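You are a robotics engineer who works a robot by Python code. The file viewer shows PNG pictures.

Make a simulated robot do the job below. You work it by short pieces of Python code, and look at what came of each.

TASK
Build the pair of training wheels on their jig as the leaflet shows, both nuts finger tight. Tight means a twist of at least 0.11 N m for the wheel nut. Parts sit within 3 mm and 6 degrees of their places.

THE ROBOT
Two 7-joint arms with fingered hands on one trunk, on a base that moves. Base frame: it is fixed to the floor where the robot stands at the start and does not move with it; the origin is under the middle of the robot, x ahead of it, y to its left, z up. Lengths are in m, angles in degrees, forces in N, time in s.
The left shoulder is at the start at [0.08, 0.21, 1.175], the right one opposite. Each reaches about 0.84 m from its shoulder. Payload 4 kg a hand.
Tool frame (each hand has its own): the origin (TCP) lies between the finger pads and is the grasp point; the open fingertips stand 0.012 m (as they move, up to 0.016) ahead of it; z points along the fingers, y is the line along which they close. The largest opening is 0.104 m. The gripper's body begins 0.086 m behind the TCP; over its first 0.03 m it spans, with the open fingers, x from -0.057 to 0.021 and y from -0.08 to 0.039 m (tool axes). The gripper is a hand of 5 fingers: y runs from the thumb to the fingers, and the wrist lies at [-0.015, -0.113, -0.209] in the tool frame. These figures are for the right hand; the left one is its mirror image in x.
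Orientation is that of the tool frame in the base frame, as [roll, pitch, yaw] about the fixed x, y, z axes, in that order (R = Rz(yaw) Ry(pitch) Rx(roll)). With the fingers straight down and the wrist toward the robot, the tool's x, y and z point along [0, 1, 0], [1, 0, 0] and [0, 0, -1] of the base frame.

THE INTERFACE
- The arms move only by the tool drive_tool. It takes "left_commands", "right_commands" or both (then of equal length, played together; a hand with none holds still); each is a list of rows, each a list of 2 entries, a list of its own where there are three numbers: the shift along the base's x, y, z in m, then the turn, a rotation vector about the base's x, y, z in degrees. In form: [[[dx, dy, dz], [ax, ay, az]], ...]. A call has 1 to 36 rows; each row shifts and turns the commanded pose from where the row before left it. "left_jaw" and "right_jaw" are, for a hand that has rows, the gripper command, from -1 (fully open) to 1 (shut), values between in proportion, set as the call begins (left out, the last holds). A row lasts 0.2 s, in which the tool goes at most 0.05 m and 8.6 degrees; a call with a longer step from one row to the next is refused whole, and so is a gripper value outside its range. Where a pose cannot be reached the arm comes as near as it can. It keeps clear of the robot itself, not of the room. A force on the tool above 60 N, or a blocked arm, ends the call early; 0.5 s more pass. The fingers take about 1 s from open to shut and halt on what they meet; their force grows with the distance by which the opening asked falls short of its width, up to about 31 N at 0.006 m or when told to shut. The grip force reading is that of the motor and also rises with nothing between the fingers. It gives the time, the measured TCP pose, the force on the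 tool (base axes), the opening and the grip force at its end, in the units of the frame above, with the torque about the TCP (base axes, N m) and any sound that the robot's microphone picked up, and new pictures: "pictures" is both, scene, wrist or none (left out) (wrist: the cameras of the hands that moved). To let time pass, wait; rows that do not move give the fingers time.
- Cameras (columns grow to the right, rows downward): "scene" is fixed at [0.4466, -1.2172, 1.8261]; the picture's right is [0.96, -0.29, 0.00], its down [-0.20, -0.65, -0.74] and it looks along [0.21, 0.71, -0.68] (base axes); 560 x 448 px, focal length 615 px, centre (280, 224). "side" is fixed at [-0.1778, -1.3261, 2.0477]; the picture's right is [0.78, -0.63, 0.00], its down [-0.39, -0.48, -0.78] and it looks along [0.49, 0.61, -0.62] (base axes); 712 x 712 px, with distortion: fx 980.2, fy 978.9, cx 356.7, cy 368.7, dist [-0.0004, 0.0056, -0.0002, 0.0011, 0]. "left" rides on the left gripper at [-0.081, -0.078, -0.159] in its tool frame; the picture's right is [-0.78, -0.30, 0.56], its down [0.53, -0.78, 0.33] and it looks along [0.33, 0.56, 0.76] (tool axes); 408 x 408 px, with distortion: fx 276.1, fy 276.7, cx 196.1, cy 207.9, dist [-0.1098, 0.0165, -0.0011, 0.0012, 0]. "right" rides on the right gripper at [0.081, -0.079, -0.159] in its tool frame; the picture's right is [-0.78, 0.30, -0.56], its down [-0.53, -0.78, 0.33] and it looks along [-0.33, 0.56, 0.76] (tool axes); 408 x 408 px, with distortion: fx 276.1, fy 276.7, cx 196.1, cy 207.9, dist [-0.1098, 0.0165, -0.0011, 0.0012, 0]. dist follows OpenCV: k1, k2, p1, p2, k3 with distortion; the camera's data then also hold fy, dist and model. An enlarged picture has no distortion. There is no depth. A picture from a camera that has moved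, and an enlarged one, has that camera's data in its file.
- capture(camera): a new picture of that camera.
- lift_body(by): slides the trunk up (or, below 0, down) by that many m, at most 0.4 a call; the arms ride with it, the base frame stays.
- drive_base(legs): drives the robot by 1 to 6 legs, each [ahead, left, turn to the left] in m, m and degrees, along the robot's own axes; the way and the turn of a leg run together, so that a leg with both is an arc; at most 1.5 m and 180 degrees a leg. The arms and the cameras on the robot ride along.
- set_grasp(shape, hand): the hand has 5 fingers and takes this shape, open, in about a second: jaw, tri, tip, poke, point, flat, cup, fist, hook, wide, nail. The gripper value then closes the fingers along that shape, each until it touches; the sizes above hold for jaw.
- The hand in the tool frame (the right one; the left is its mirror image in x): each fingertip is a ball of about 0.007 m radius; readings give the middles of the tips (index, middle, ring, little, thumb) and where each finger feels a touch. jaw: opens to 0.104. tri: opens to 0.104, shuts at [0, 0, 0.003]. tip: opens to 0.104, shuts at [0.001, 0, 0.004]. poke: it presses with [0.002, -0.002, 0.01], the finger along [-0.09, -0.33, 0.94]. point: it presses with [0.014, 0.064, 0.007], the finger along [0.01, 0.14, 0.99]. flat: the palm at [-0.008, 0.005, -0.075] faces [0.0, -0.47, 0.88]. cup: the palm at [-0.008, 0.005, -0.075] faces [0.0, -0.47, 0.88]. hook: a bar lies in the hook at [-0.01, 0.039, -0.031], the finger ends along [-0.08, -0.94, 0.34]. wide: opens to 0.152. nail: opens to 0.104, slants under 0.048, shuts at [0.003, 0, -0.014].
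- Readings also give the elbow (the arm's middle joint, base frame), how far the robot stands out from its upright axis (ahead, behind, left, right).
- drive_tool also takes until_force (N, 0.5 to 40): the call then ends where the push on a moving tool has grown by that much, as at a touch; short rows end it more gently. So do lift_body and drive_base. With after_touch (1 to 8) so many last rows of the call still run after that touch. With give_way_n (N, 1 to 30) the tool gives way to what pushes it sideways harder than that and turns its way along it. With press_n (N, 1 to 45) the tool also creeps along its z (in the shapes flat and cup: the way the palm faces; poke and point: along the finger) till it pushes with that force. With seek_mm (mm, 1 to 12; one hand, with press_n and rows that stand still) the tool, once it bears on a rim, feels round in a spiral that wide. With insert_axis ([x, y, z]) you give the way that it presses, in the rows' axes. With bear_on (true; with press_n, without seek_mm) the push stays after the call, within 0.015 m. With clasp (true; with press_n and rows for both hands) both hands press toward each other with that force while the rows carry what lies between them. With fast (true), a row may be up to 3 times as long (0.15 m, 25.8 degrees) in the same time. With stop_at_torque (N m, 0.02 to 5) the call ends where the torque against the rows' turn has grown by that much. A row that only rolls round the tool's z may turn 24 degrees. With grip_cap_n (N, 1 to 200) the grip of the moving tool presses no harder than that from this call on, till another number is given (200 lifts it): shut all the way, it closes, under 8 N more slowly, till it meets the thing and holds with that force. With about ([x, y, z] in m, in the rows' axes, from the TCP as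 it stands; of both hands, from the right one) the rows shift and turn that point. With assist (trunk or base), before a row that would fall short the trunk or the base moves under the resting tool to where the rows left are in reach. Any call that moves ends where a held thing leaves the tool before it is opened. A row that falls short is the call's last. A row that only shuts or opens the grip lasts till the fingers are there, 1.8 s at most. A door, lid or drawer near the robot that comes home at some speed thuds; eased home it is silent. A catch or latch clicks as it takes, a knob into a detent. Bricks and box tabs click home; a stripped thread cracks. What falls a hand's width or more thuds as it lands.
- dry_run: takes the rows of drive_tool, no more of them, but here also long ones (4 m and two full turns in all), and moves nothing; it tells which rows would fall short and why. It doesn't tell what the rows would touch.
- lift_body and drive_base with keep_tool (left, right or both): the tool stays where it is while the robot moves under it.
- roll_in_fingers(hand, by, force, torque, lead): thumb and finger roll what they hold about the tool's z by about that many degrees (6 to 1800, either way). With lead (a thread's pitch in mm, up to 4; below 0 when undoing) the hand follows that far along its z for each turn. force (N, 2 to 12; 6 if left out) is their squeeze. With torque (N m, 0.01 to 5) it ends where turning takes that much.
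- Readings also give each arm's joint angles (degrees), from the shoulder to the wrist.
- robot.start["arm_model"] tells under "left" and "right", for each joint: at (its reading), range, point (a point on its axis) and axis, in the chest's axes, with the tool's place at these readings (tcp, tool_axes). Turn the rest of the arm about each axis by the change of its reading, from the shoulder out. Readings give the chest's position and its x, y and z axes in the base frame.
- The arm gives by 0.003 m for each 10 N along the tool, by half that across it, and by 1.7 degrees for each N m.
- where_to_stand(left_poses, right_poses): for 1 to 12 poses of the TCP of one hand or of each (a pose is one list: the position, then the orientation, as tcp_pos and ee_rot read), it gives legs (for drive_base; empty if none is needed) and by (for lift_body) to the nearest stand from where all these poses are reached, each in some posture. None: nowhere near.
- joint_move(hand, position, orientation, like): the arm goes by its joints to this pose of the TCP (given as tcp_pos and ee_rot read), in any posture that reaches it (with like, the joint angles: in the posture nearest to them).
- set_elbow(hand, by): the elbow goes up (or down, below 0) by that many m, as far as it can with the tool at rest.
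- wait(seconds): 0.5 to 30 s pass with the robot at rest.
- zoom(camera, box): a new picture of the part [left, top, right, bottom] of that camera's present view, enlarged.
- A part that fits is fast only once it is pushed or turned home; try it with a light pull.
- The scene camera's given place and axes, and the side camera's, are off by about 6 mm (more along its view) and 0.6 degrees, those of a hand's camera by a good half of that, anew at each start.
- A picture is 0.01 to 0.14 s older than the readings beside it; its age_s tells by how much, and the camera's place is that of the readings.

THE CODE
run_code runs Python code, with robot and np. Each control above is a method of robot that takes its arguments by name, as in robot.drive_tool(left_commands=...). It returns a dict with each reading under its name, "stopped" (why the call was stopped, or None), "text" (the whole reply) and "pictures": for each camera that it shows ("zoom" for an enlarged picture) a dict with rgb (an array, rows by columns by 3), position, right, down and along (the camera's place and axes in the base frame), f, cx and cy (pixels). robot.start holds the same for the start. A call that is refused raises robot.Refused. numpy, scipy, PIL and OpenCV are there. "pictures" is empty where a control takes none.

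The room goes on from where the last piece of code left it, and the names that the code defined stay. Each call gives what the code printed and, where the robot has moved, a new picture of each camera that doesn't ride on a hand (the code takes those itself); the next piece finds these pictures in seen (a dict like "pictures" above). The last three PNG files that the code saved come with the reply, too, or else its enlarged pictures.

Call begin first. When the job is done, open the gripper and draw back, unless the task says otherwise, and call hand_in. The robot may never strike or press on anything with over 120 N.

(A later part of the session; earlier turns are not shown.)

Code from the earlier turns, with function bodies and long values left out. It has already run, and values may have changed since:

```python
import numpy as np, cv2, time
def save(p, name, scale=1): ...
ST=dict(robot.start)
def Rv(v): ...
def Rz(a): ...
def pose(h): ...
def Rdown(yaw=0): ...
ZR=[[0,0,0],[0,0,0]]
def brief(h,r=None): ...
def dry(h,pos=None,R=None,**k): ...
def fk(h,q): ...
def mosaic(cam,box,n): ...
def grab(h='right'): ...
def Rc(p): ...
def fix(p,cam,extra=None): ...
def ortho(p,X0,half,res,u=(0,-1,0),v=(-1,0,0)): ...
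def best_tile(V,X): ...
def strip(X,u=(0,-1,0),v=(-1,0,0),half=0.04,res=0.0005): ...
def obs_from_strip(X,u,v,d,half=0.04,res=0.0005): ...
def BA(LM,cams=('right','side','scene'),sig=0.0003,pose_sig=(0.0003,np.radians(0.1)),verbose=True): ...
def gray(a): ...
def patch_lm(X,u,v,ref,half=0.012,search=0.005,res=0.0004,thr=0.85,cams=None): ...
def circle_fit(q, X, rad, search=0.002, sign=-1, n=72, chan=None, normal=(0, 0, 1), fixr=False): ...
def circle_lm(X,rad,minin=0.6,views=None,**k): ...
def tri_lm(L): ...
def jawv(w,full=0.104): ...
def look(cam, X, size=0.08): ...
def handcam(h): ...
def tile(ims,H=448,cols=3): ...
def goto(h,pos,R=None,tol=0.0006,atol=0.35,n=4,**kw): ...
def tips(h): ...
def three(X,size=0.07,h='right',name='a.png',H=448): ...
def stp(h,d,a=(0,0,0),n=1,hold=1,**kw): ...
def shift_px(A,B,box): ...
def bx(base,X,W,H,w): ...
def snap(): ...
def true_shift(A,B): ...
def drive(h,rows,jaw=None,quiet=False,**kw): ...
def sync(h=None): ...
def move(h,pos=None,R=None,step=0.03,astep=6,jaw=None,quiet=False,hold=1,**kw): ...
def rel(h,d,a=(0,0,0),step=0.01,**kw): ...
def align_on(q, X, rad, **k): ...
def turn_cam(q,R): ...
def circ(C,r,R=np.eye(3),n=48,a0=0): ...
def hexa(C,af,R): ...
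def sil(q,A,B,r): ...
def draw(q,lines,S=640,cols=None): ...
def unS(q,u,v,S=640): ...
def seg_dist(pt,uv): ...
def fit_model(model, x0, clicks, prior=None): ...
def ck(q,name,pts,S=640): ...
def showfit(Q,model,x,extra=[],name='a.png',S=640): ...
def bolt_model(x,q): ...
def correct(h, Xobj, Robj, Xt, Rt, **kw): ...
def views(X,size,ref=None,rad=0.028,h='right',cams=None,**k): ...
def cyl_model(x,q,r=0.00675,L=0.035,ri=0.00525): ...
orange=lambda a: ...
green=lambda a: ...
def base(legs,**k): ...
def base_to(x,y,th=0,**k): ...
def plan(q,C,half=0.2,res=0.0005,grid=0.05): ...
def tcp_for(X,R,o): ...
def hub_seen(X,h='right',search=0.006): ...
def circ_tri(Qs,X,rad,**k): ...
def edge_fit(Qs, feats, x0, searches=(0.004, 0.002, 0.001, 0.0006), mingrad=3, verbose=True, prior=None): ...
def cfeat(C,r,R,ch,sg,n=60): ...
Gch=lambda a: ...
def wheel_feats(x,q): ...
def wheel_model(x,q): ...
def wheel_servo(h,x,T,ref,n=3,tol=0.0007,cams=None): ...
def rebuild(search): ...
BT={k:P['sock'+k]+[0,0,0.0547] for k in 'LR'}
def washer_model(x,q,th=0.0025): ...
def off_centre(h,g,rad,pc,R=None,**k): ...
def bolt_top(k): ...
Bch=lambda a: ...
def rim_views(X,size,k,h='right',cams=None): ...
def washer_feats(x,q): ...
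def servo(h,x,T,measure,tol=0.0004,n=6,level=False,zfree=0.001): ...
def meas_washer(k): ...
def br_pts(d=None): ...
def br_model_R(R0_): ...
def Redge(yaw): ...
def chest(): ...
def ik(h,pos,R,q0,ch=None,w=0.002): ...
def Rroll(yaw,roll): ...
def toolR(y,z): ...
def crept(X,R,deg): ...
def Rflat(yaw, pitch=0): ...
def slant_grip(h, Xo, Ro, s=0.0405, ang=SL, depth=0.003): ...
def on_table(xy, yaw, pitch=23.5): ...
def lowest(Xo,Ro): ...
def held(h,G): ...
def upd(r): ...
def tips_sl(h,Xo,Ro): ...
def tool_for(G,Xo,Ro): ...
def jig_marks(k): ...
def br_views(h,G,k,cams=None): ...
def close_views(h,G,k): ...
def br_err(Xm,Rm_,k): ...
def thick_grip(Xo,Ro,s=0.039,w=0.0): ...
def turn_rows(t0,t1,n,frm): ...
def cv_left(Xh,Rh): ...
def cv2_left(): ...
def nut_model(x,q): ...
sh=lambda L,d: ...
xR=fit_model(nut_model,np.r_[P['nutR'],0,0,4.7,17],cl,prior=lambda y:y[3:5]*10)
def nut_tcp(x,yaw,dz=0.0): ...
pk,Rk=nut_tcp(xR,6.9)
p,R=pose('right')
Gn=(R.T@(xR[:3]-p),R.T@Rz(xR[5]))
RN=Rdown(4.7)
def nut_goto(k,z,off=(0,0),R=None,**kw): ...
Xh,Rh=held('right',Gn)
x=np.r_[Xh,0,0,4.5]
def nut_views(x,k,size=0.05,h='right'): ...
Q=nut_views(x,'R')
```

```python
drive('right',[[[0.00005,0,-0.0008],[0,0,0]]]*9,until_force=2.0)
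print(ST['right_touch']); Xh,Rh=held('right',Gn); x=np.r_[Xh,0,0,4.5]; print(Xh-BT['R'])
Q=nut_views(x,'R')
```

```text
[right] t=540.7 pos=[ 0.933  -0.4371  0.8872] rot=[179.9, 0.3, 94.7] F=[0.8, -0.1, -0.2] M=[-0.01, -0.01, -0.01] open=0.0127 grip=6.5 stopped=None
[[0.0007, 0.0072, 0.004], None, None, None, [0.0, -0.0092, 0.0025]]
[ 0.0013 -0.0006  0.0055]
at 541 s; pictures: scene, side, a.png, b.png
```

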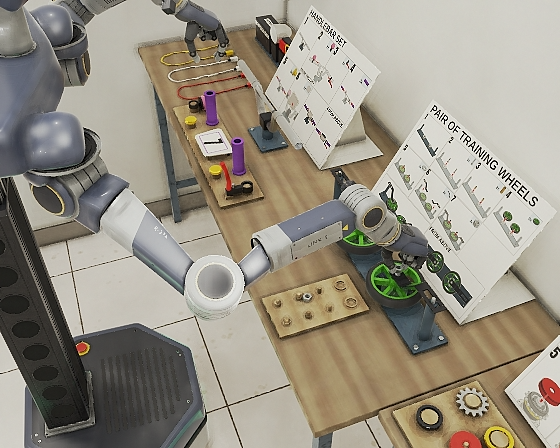

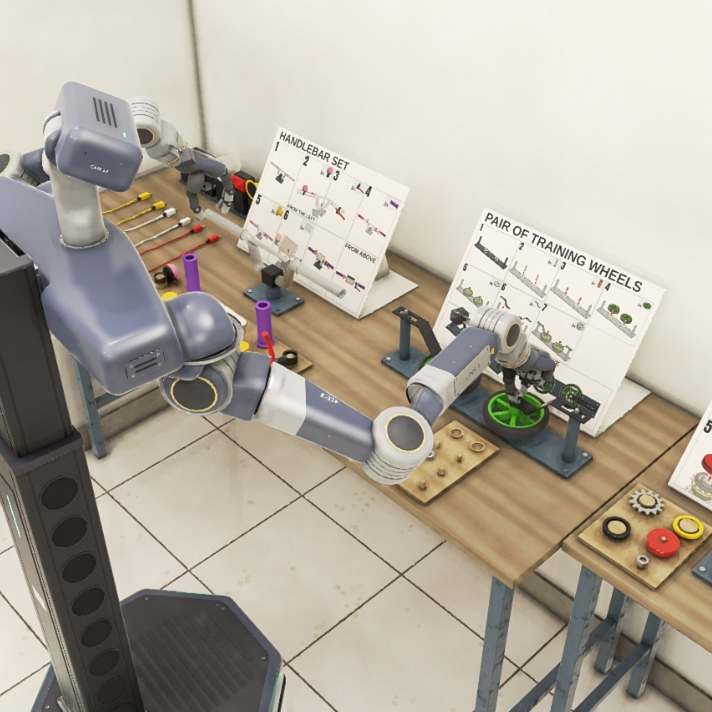

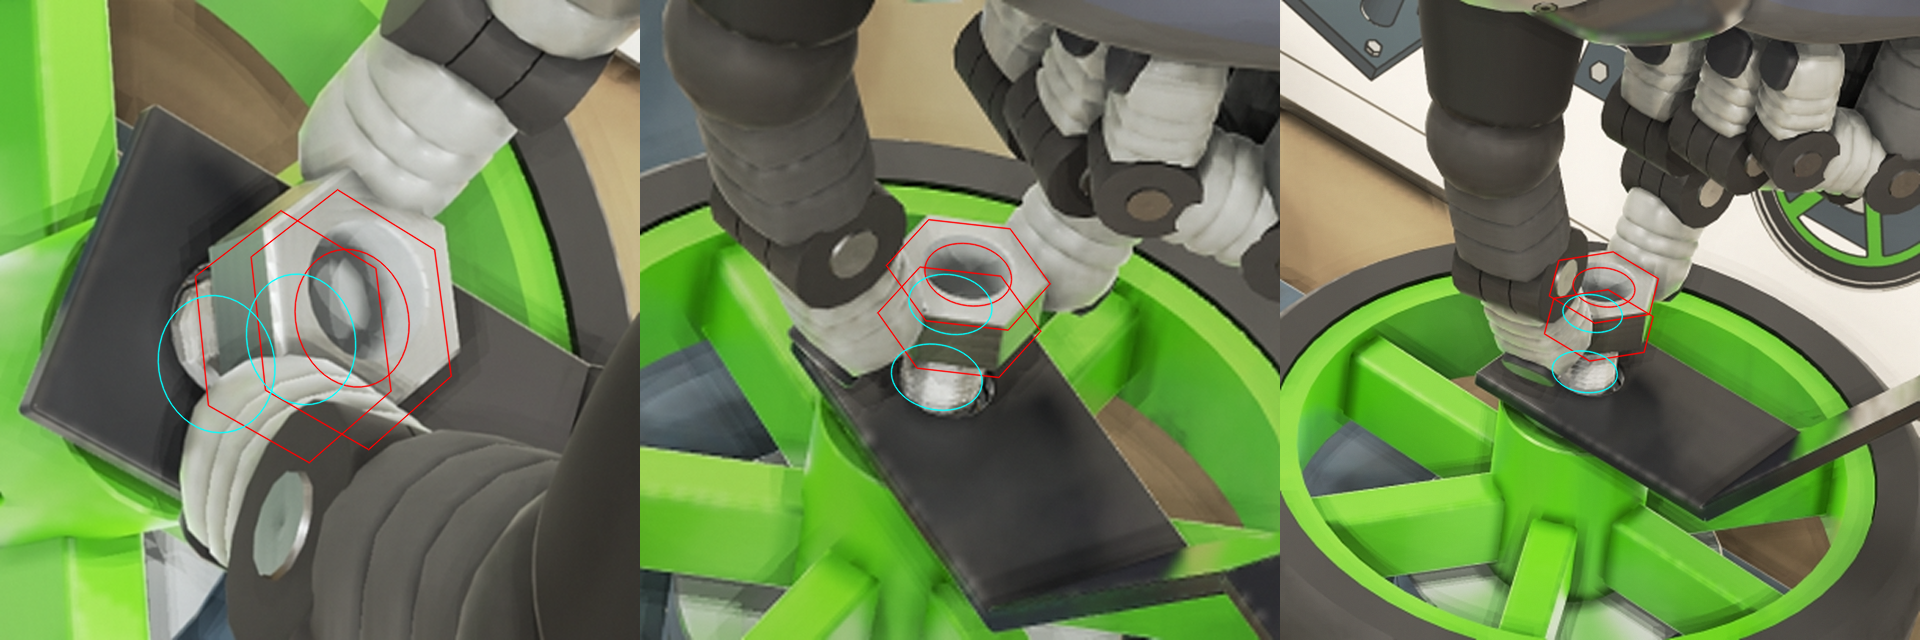

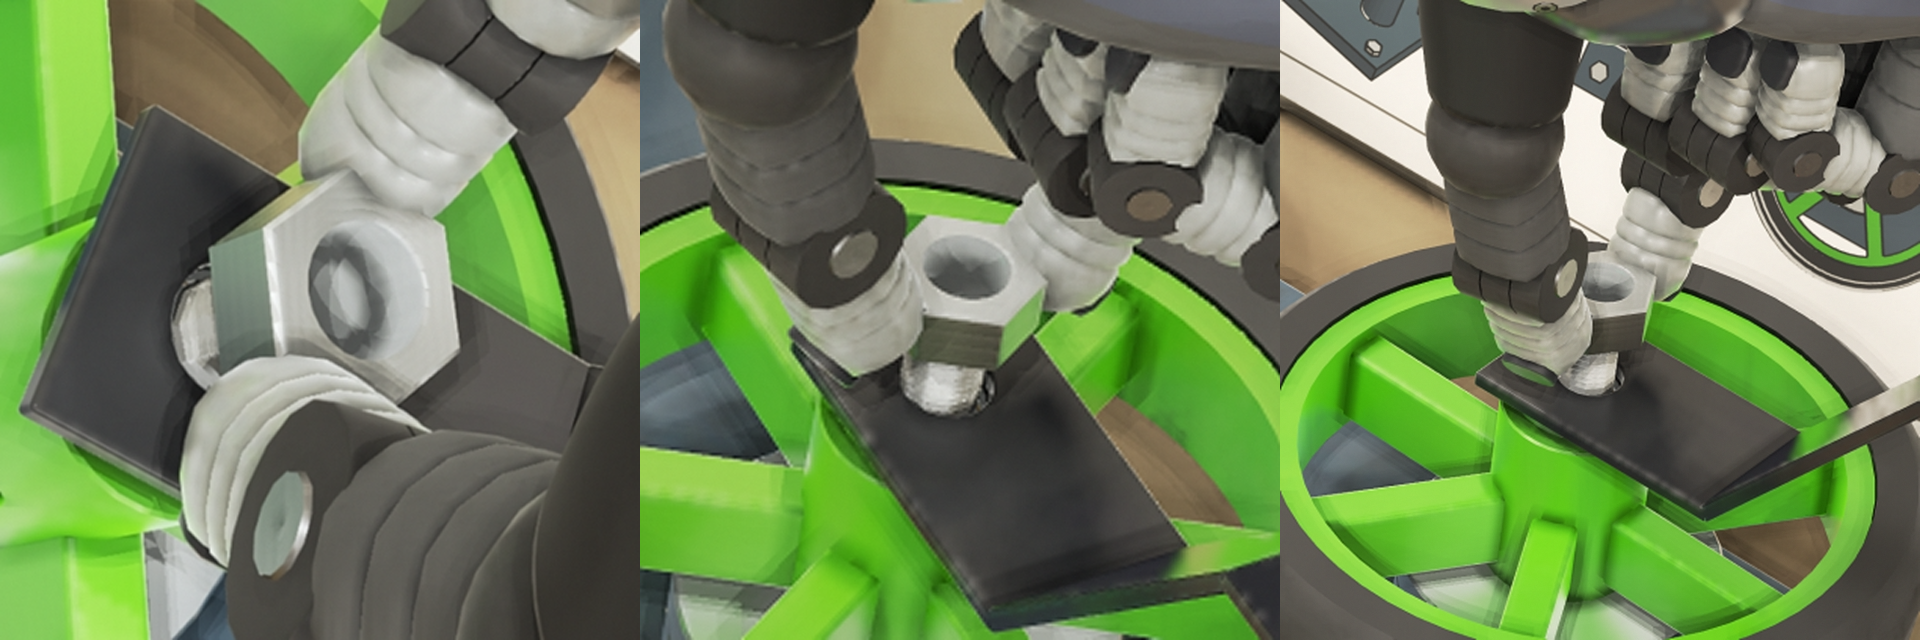

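```python
r=drive('right',[[[-0.0001,0,-0.0006],[0,0,0]]]*6,until_force=2.0); print(r['text'])
print(ST['right_touch']); Xh,Rh=held('right',Gn); x=np.r_[Xh,0,0,4.5]; print(Xh-BT['R'])
Q=nut_views(x,'R')
```

```text
[right] t=542.1 pos=[ 0.9321 -0.4365  0.8851] rot=[179.9, 0.3, 94.7] F=[-1.5, -0.6, 0.8] M=[0.02, 0.03, -0.04] open=0.0127 grip=5.8 stopped=None
t: 542.1
left_tcp_pos: [0.6671, 0.1614, 1.0996]
left_ee_rot: [-179.9, -0.1, 90.0]
left_ft_force: [-0.7, -0.2, 0.5]
left_moment: [-0.04, -0.01, 0.02]
left_opening: 0.0339
left_finger_force: 0.1
left_shape: tri
left_fingertips: [[-0.0089, 0.0249, 0.0041], [0.0076, 0.0243, 0.0042], [0.0252, -0.0075, -0.0566], [0.0367, -0.0075, -0.0618], [-0.0001, -0.0249, 0.0031]]
left_joint angles: [79.8, 91.1, -56.0, 119.2, 84.2, -90.3, 38.1]
left_elbow: [0.3769, 0.3767, 1.1717]
right_tcp_pos: [0.9321, -0.4365, 0.8851]
right_ee_rot: [179.9, 0.3, 94.7]
right_ft_force: [-1.5, -0.6, 0.8]
right_moment: [0.02, 0.03, -0.04]
right_opening: 0.0127
right_finger_force: 5.8
right_shape: tip
right_fingertips: [[0.0003, 0.0119, 0.0037], [-0.0092, -0.0017, -0.0591], [-0.0237, -0.0041, -0.0659], [-0.0369, -0.0046, -0.07], [0.0004, -0.0152, 0.003]]
right_touch: [[0.0008, 0.0067, 0.004], -, -, -, [-0.0003, -0.0095, 0.0021]]
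right_joint angles: [42.5, 69.0, -71.8, 59.6, 56.7, -57.3, 9.6]
right_elbow: [0.5299, -0.5431, 1.0626]
right joints allow a turn about the tool's z of: [100.0, -60.0]
trunk travel left (down, up): [-0.551, 0.289]
robot x, y, heading: [0.2586, -0.133, 0.0]
stands out: [0.718, 0.27, 0.576, 0.485]
chest position: [0.2601, -0.1311, 1.1773]
chest axes: [[1.0, 0.0, -0.0026], [0.0, 1.0, -0.0002], [0.0026, 0.0002, 1.0]]
[[0.0008, 0.0067, 0.004], None, None, None, [-0.0003, -0.0095, 0.0021]]
[ 0.0004 -0.      0.0034]
at 542 s; pictures: scene, side, a.png, b.png
```

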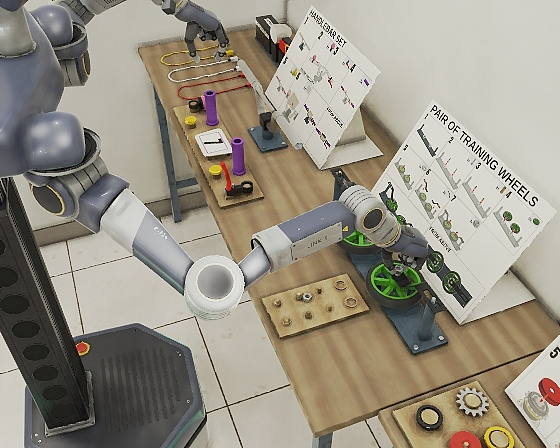

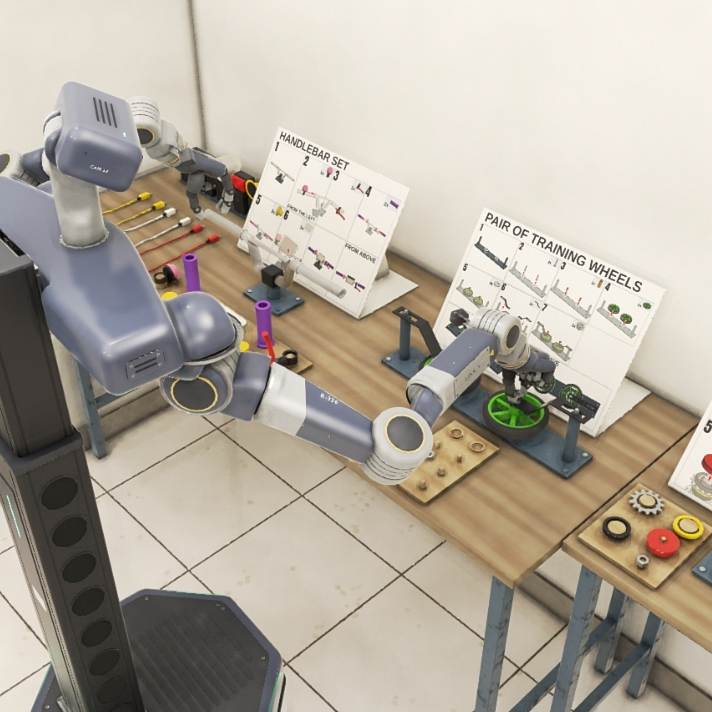

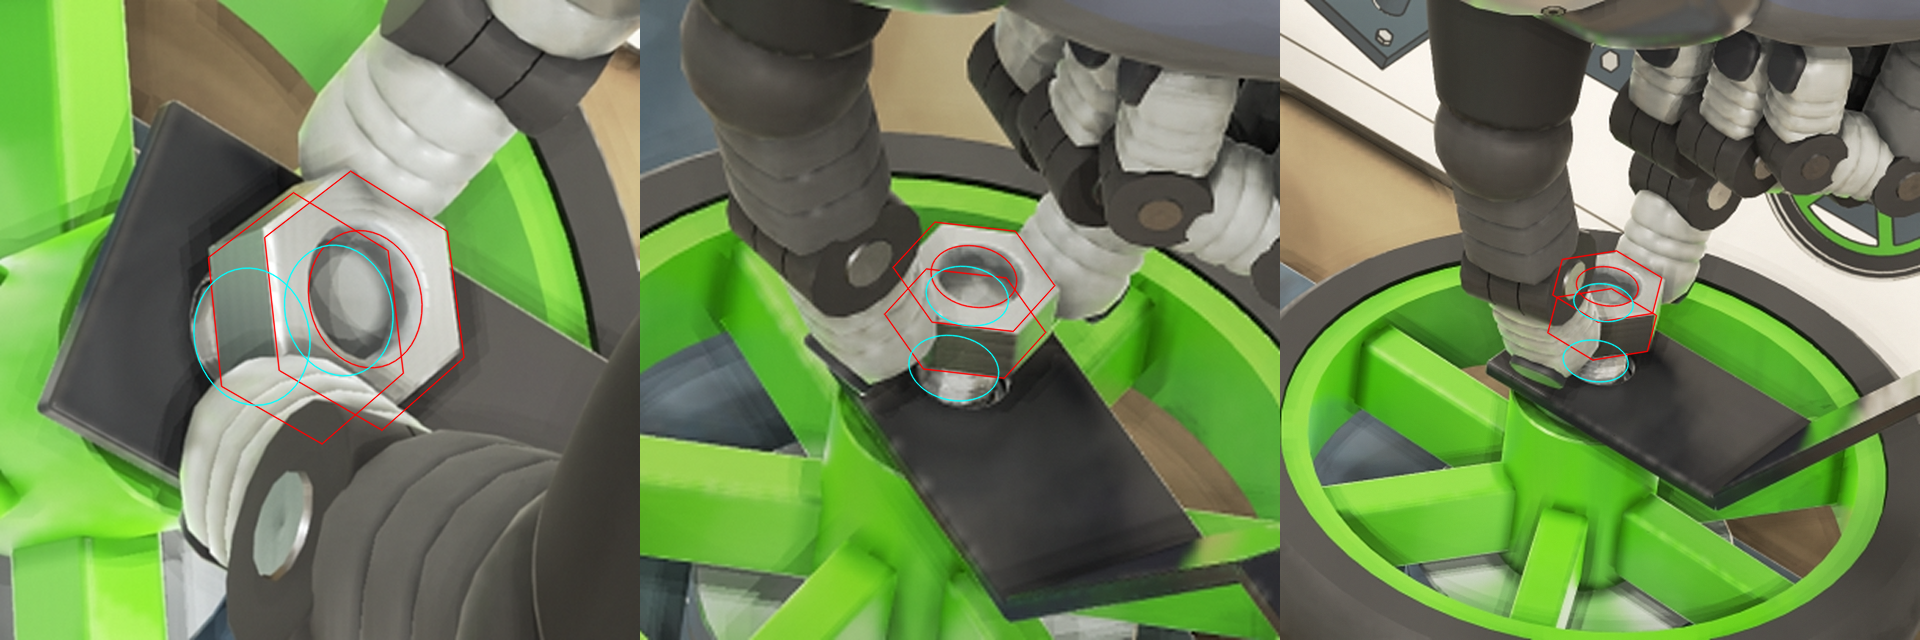

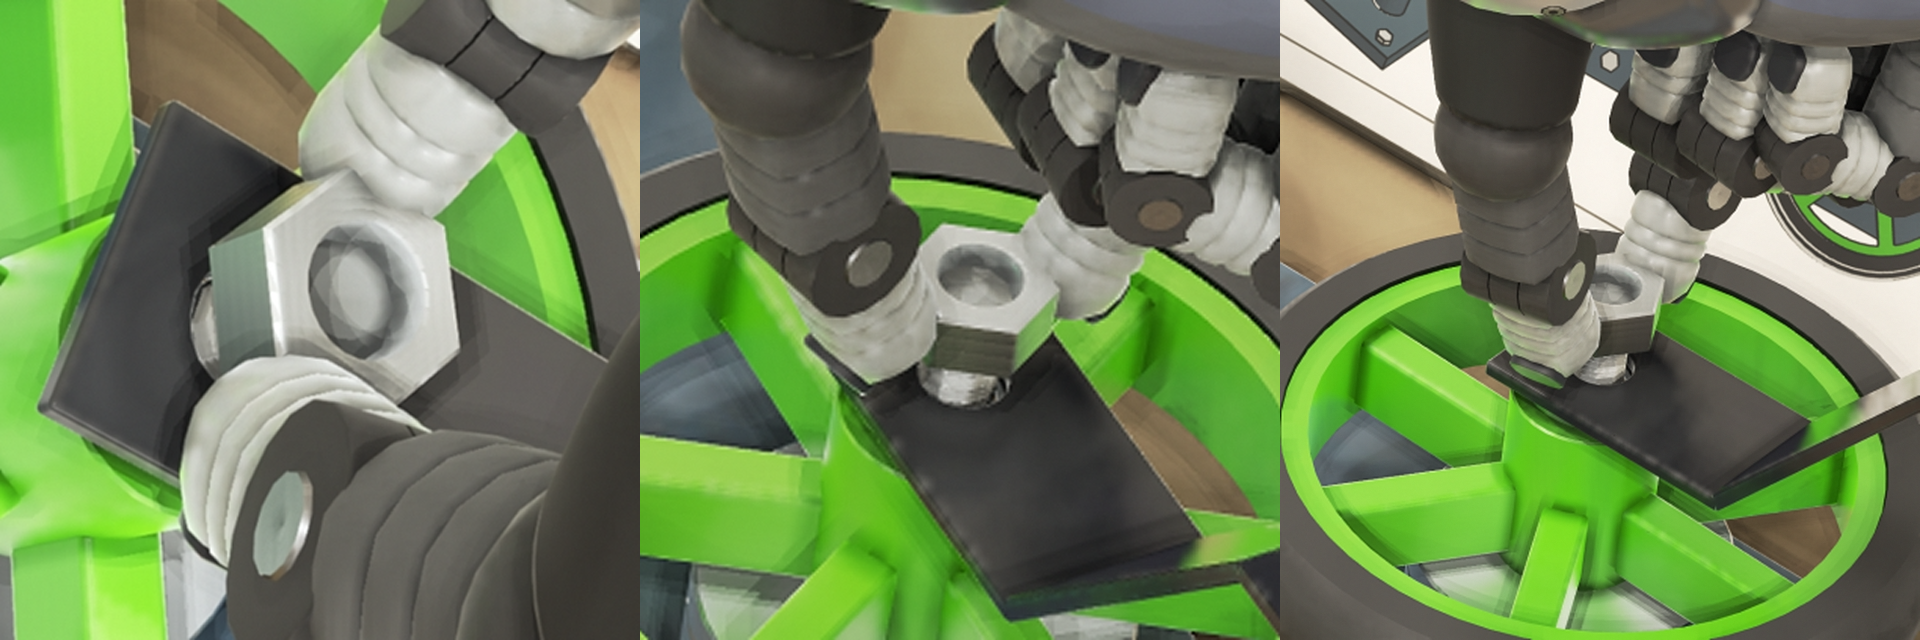

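```python
r=drive('right',[[[0,0,-0.0005],[0,0,0]]]*5,until_force=2.0)
r=upd(robot.wait(seconds=0.6)); print(r.get('right_mean force'),r['right_tcp_pos'])
print(ST['right_touch']); Xh,Rh=held('right',Gn); x=np.r_[Xh,0,0,4.5]; print(Xh-BT['R'])
Q=nut_views(x,'R')
```

```text
[right] t=543.5 pos=[ 0.9316 -0.4372  0.8816] rot=[179.9, 0.3, 94.7] F=[0.2, 0.6, -0.6] M=[0.0, 0.03, 0.01] open=0.0128 grip=6.0 stopped=None
[-0.44, -0.25, -0.23] [0.9315, -0.4369, 0.8816]
[[0.0007, 0.0076, 0.0041], None, None, None, [0.0003, -0.0096, 0.0031]]
[-0.0002 -0.0004 -0.0001]
at 544 s; pictures: scene, side, a.png, b.png
```

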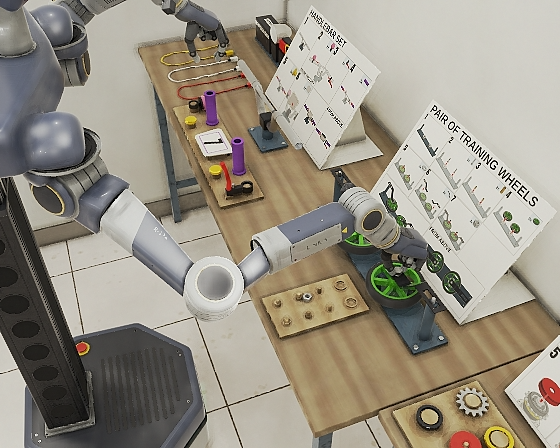

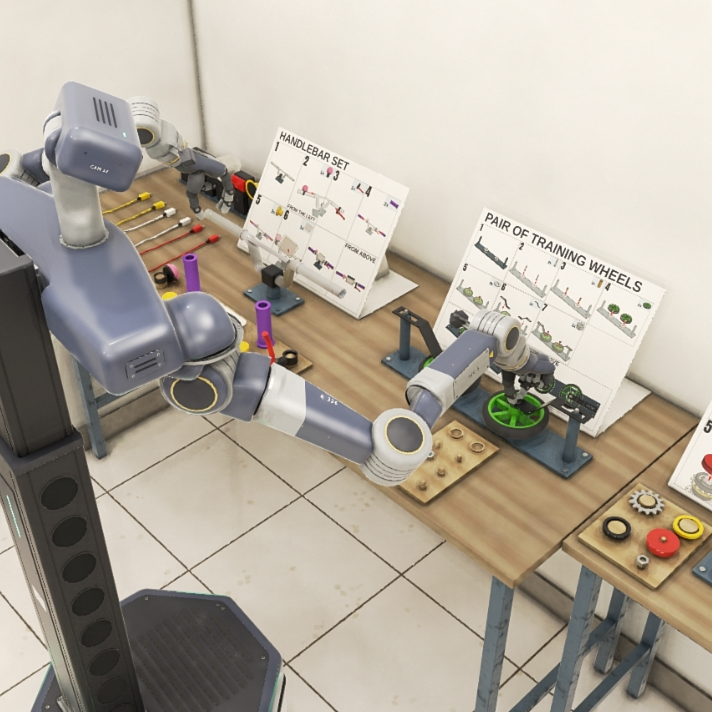

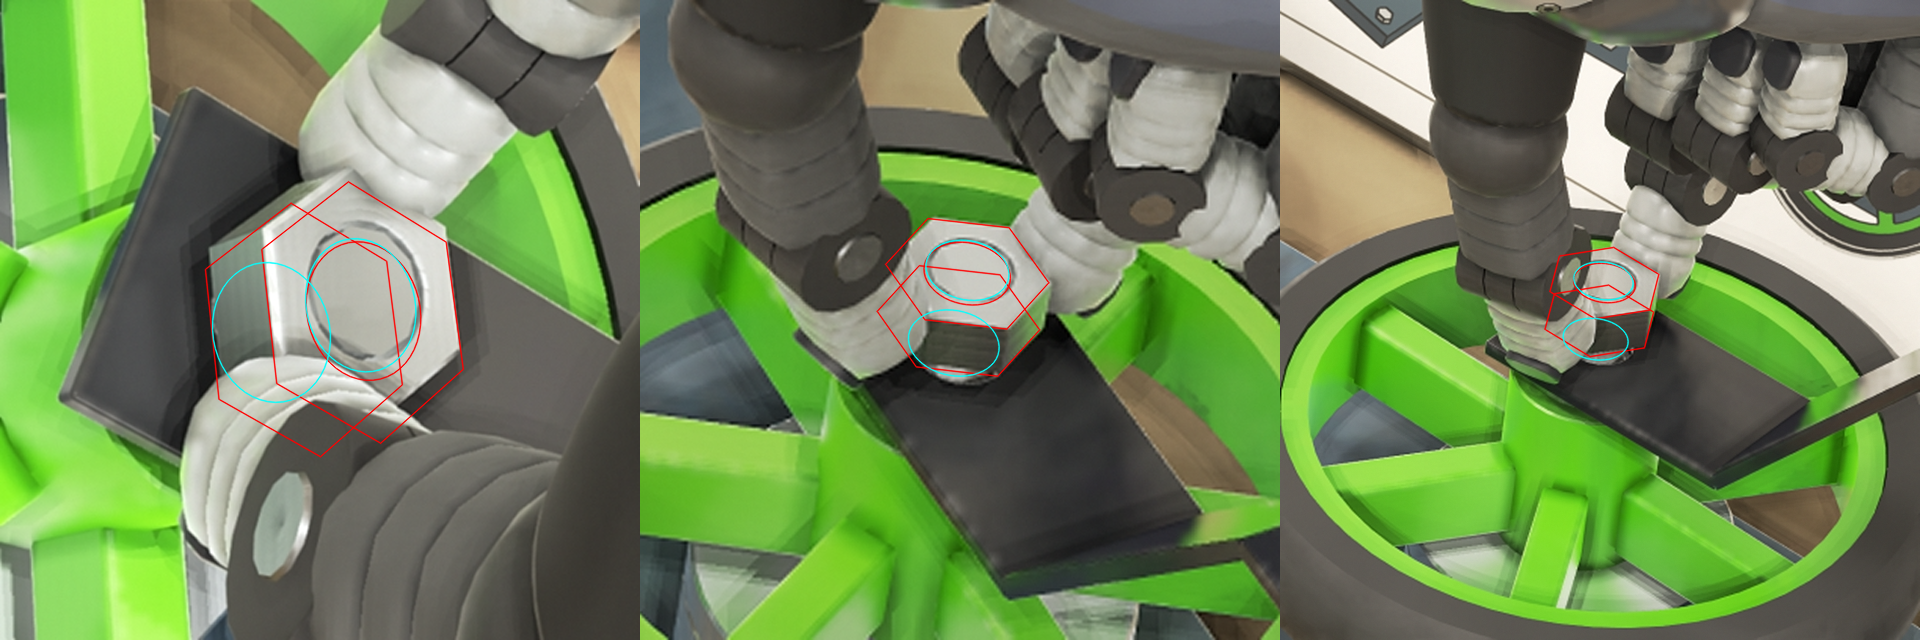

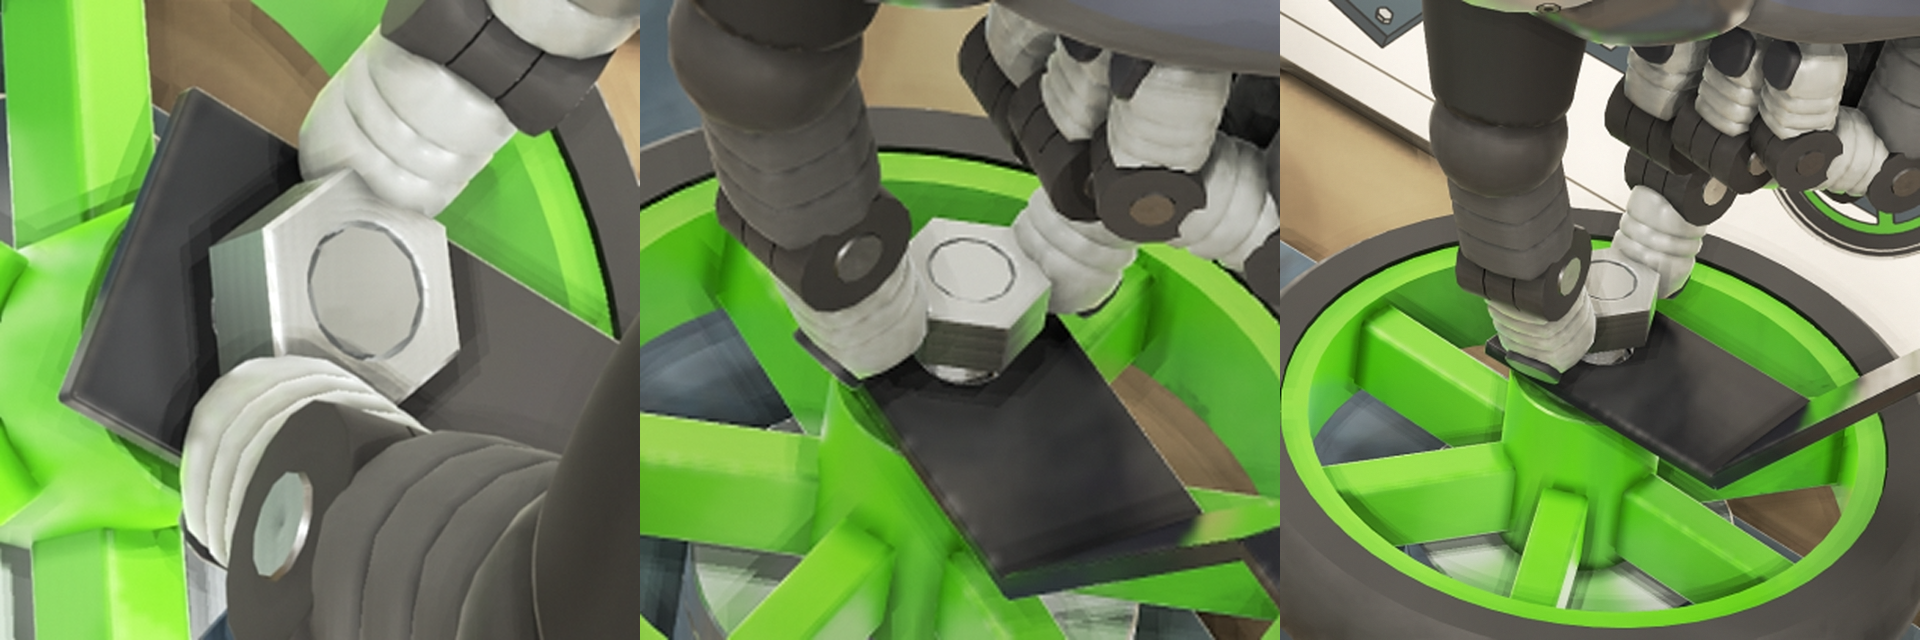

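```python
r=drive('right',[[[0,0,-0.0005],[0,0,0]]]*5,until_force=2.0)
r=upd(robot.wait(seconds=0.6)); print(r.get('right_mean force'),r['right_tcp_pos'])
print(ST['right_touch']); Xh,Rh=held('right',Gn); x=np.r_[Xh,0,0,4.5]; print(Xh-BT['R'])
Q=nut_views(x,'R',size=0.04)
```

```text
[right] t=545.7 pos=[ 0.9327 -0.4366  0.8814] rot=[179.9, 0.3, 94.6] F=[-0.1, -1.3, -0.3] M=[-0.03, 0.0, 0.01] open=0.0128 grip=5.8 stopped=stopped in row 5 (right hand): the force on the tool changed by as much as was asked; the commanded pose now lies on the row's line, as far along as the tool got
[-0.44, -0.36, 0.37] [0.9328, -0.4366, 0.8814]
[[0.0009, 0.007, 0.0046], None, None, None, [-0.0002, -0.0106, 0.0036]]
[ 0.0011 -0.0001 -0.0003]
at 546 s; pictures: scene, side, a.png, b.png
```

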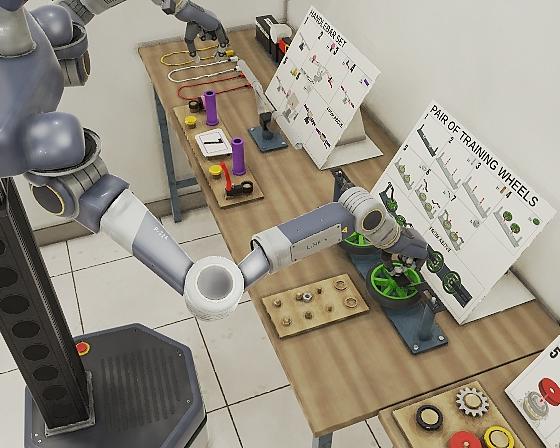

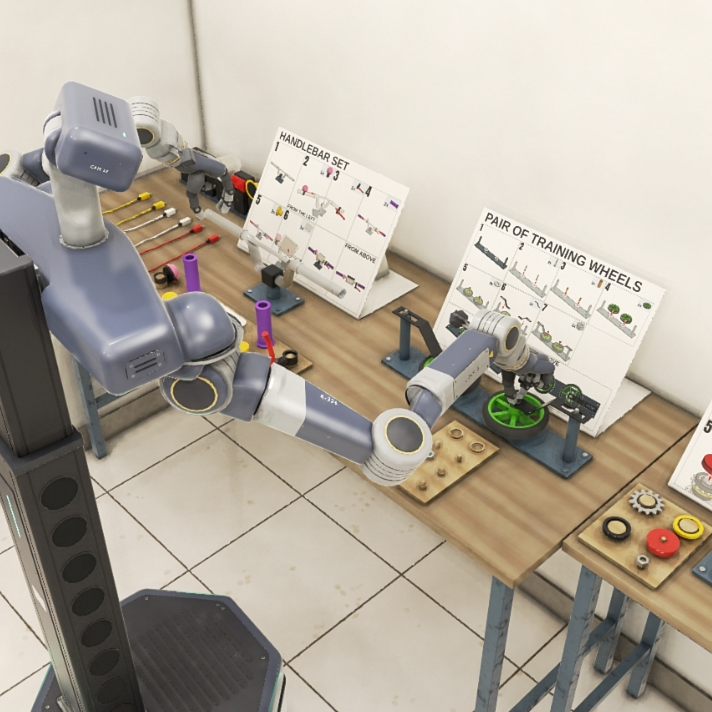

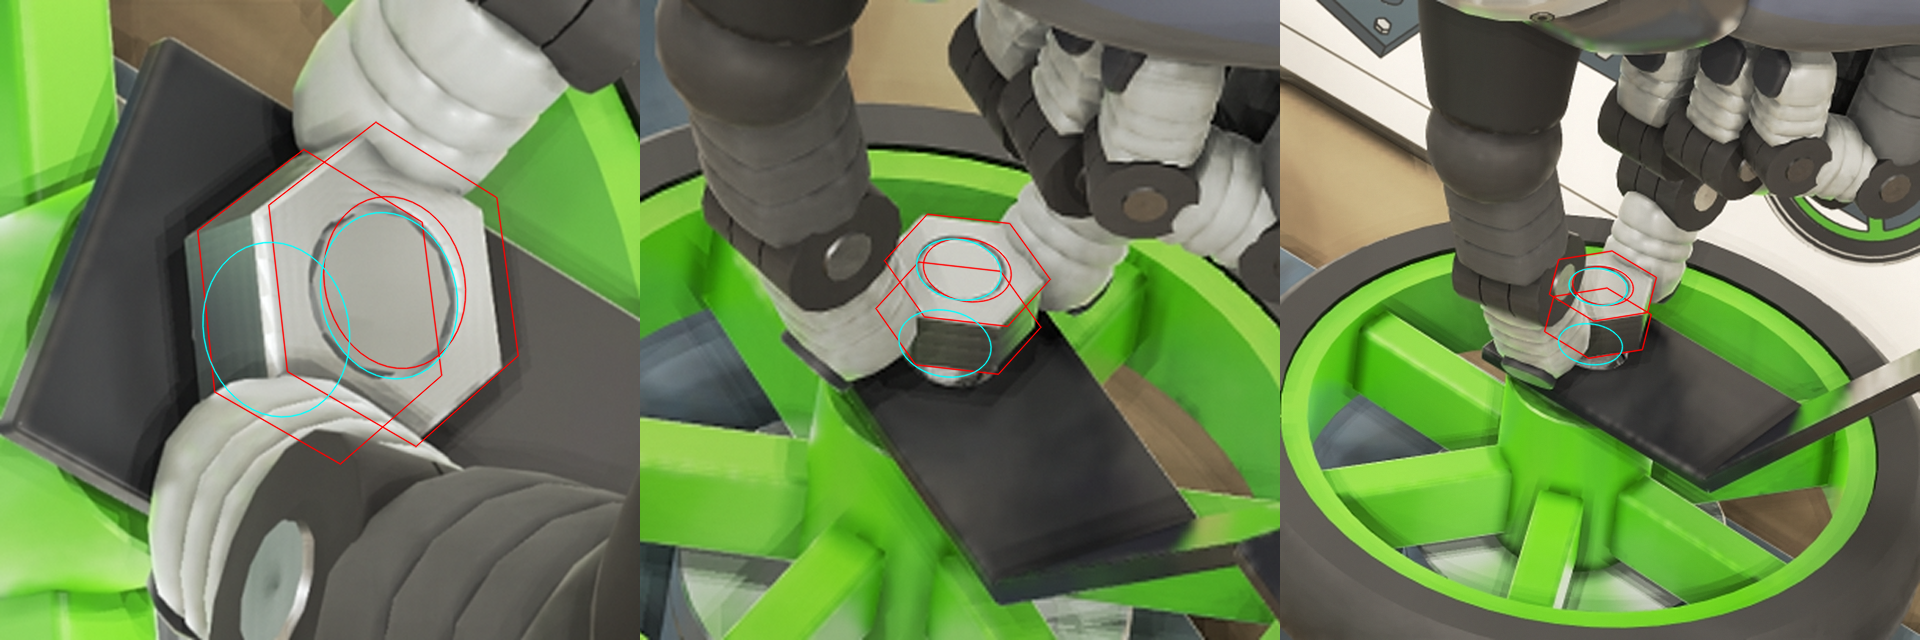

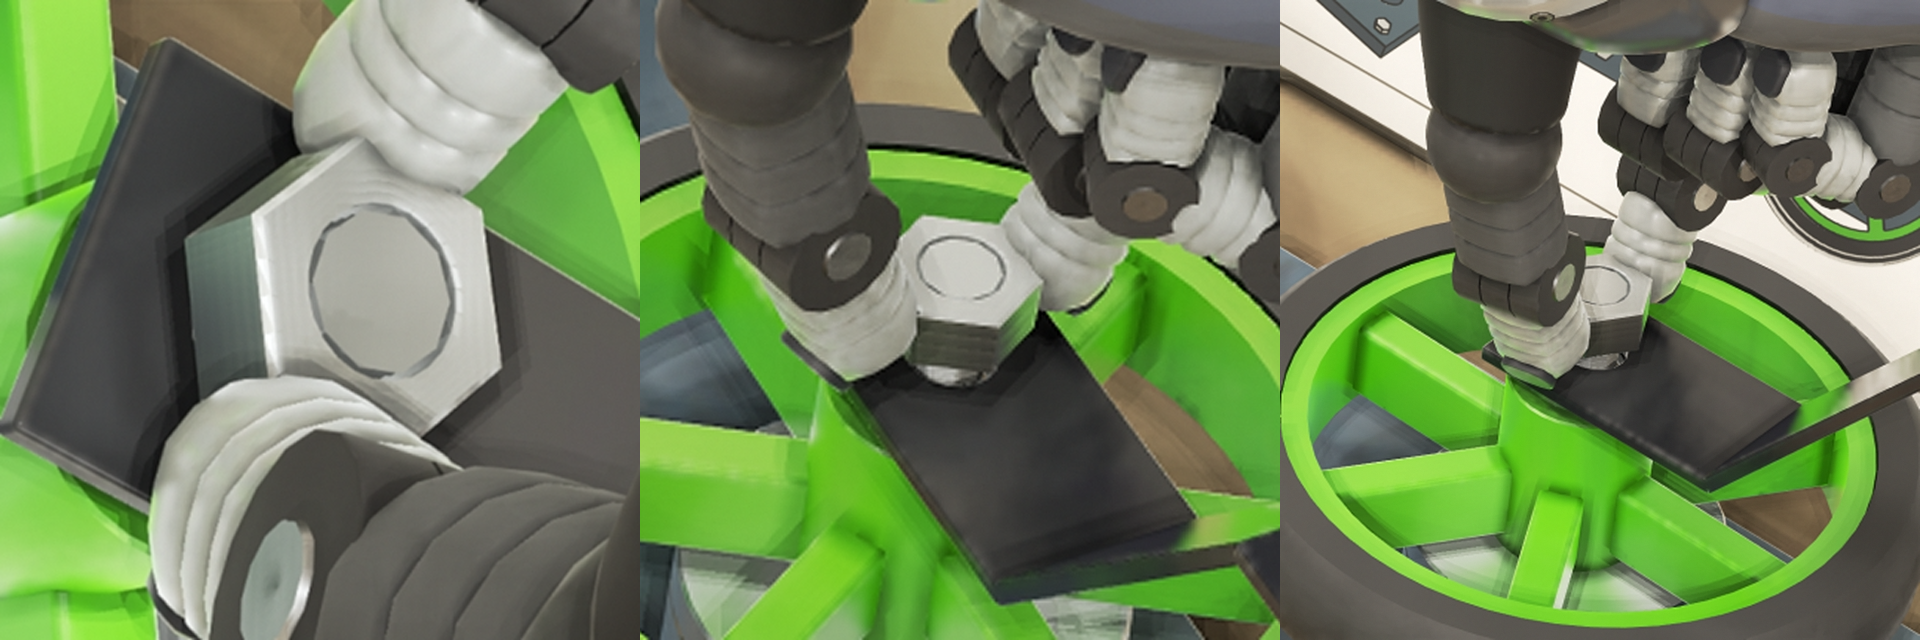

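```python
r=upd(robot.roll_in_fingers(hand='right',by=360,force=6,torque=0.08,lead=1.0)); sync()
print('\n'.join(l for l in r['text'].split('\n') if not l.startswith(('left','chest','trunk','stands','robot'))))
Q=nut_views(x,'R',size=0.04)
```

```text
t: 564.9
right_tcp_pos: [0.9322, -0.4356, 0.8797]
right_ee_rot: [179.9, 0.4, 94.7]
right_ft_force: [-0.8, -0.1, 0.1]
right_moment: [0.03, 0.0, 0.02]
right_opening: 0.0206
right_finger_force: 0.0
right_shape: tip
right_fingertips: [[0.007, 0.015, 0.0041], [-0.009, -0.0022, -0.0506], [-0.0246, -0.0045, -0.0593], [-0.0376, -0.0059, -0.0651], [-0.0058, -0.0195, 0.0032]]
right_joint angles: [42.4, 68.5, -71.8, 59.5, 56.3, -56.8, 9.5]
right_elbow: [0.5321, -0.5414, 1.0619]
fingers rolled: 366.0
strokes: 9
at 565 s; pictures: scene, side, a.png, b.png
```

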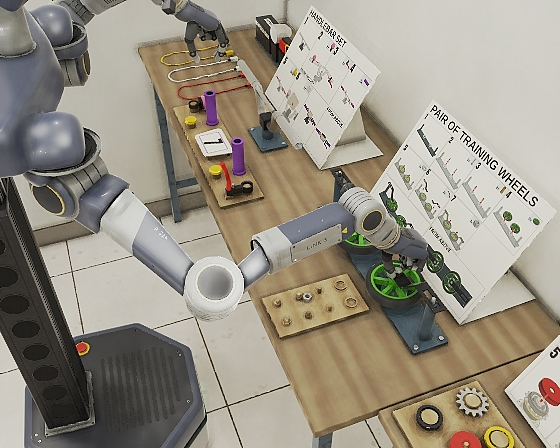

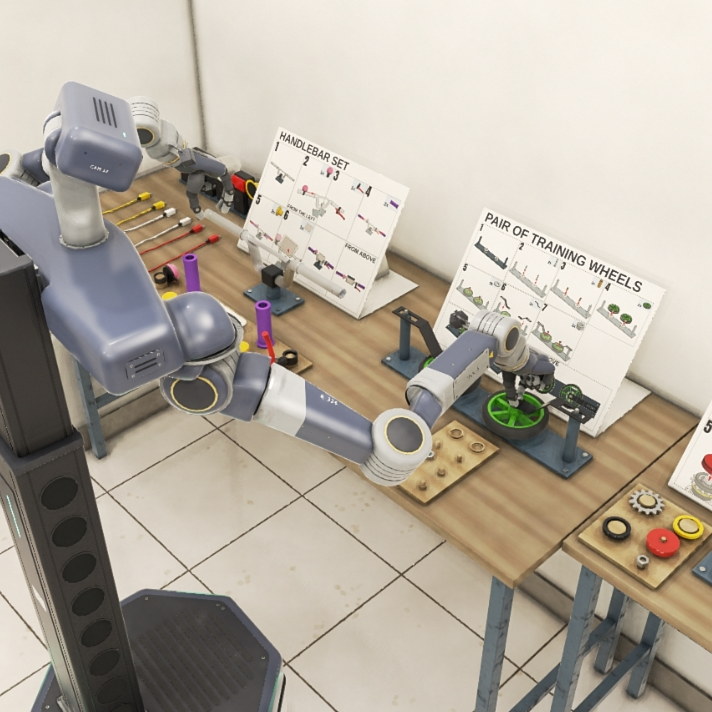

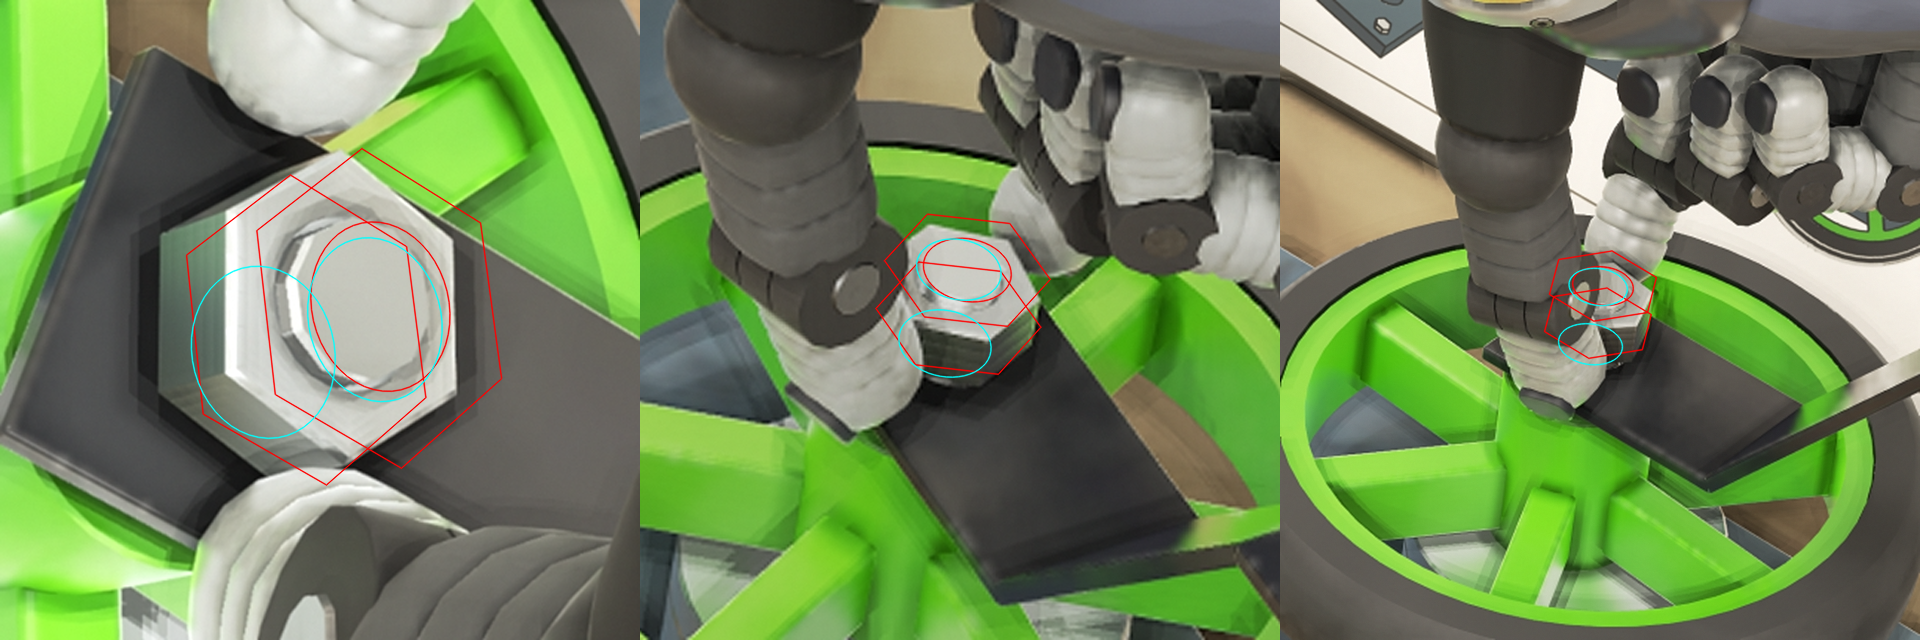

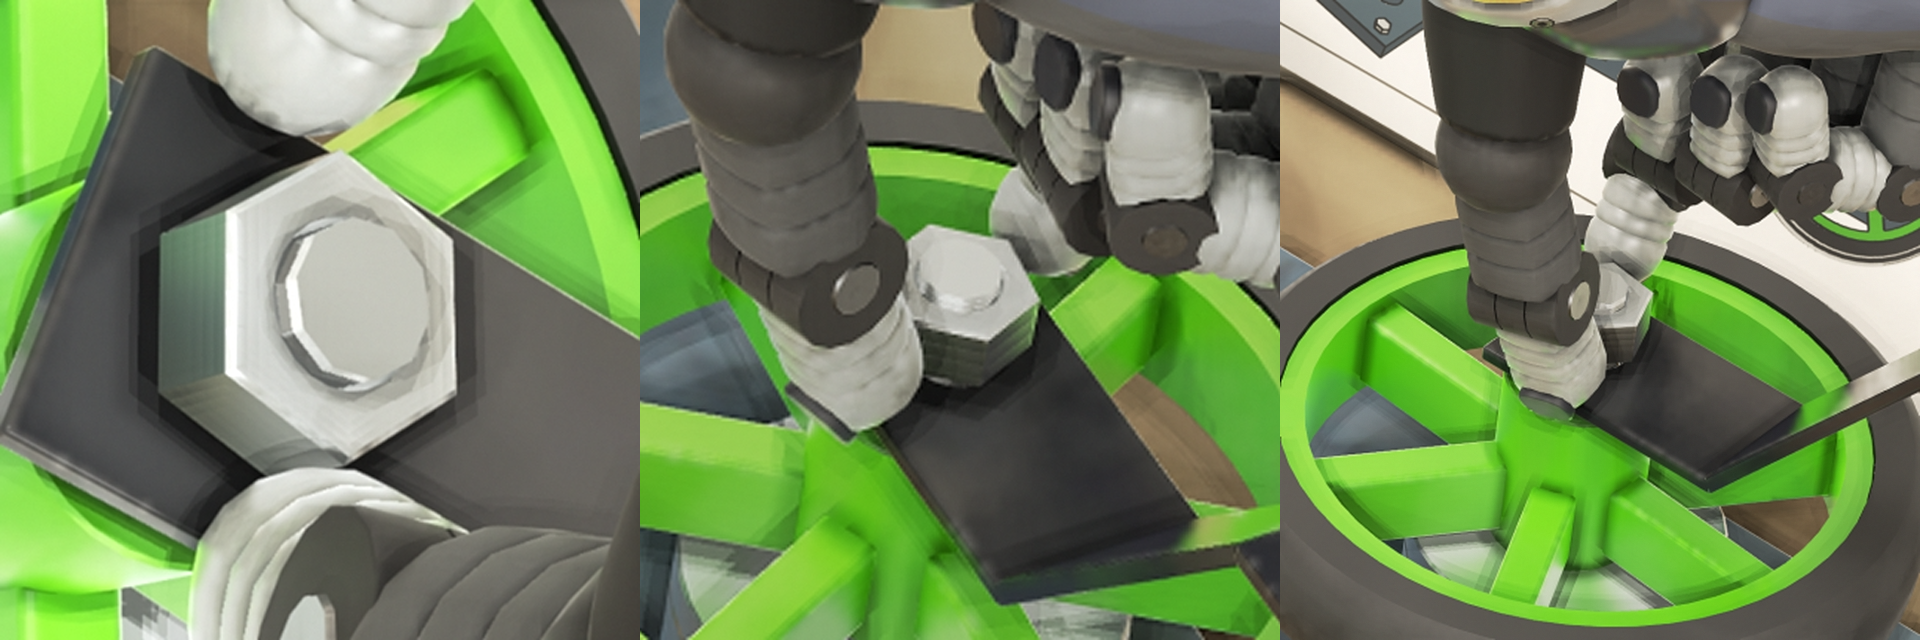

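```python
def show(r,h='right'):
    o='left' if h=='right' else 'right'
    print('\n'.join(l for l in r['text'].split('\n') if not l.startswith((o,'chest','trunk','stands','robot',h+'_joint',h+'_elbow',h+'_shape'))))
r=upd(robot.roll_in_fingers(hand='right',by=900,force=6,torque=0.07,lead=0.15)); sync(); show(r)
Q=nut_views(x,'R',size=0.04)
```

```text
t: 662.8
right_tcp_pos: [0.9324, -0.435, 0.8896]
right_ee_rot: [179.9, -0.2, 114.5]
right_ft_force: [0.1, 0.1, 0.8]
right_moment: [-0.03, -0.03, 0.01]
right_opening: 0.0331
right_finger_force: 0.0
right_fingertips: [[0.0002, 0.0247, 0.0042], [-0.0093, -0.0024, -0.0468], [-0.0255, -0.0071, -0.0564], [-0.0371, -0.0081, -0.0621], [0.0001, -0.027, 0.0032]]
fingers rolled: 884.0
strokes: 26
stopped: it turns too hard, or the strokes slip, at about 0.01 N m
at 663 s; pictures: scene, side, a.png, b.png
```

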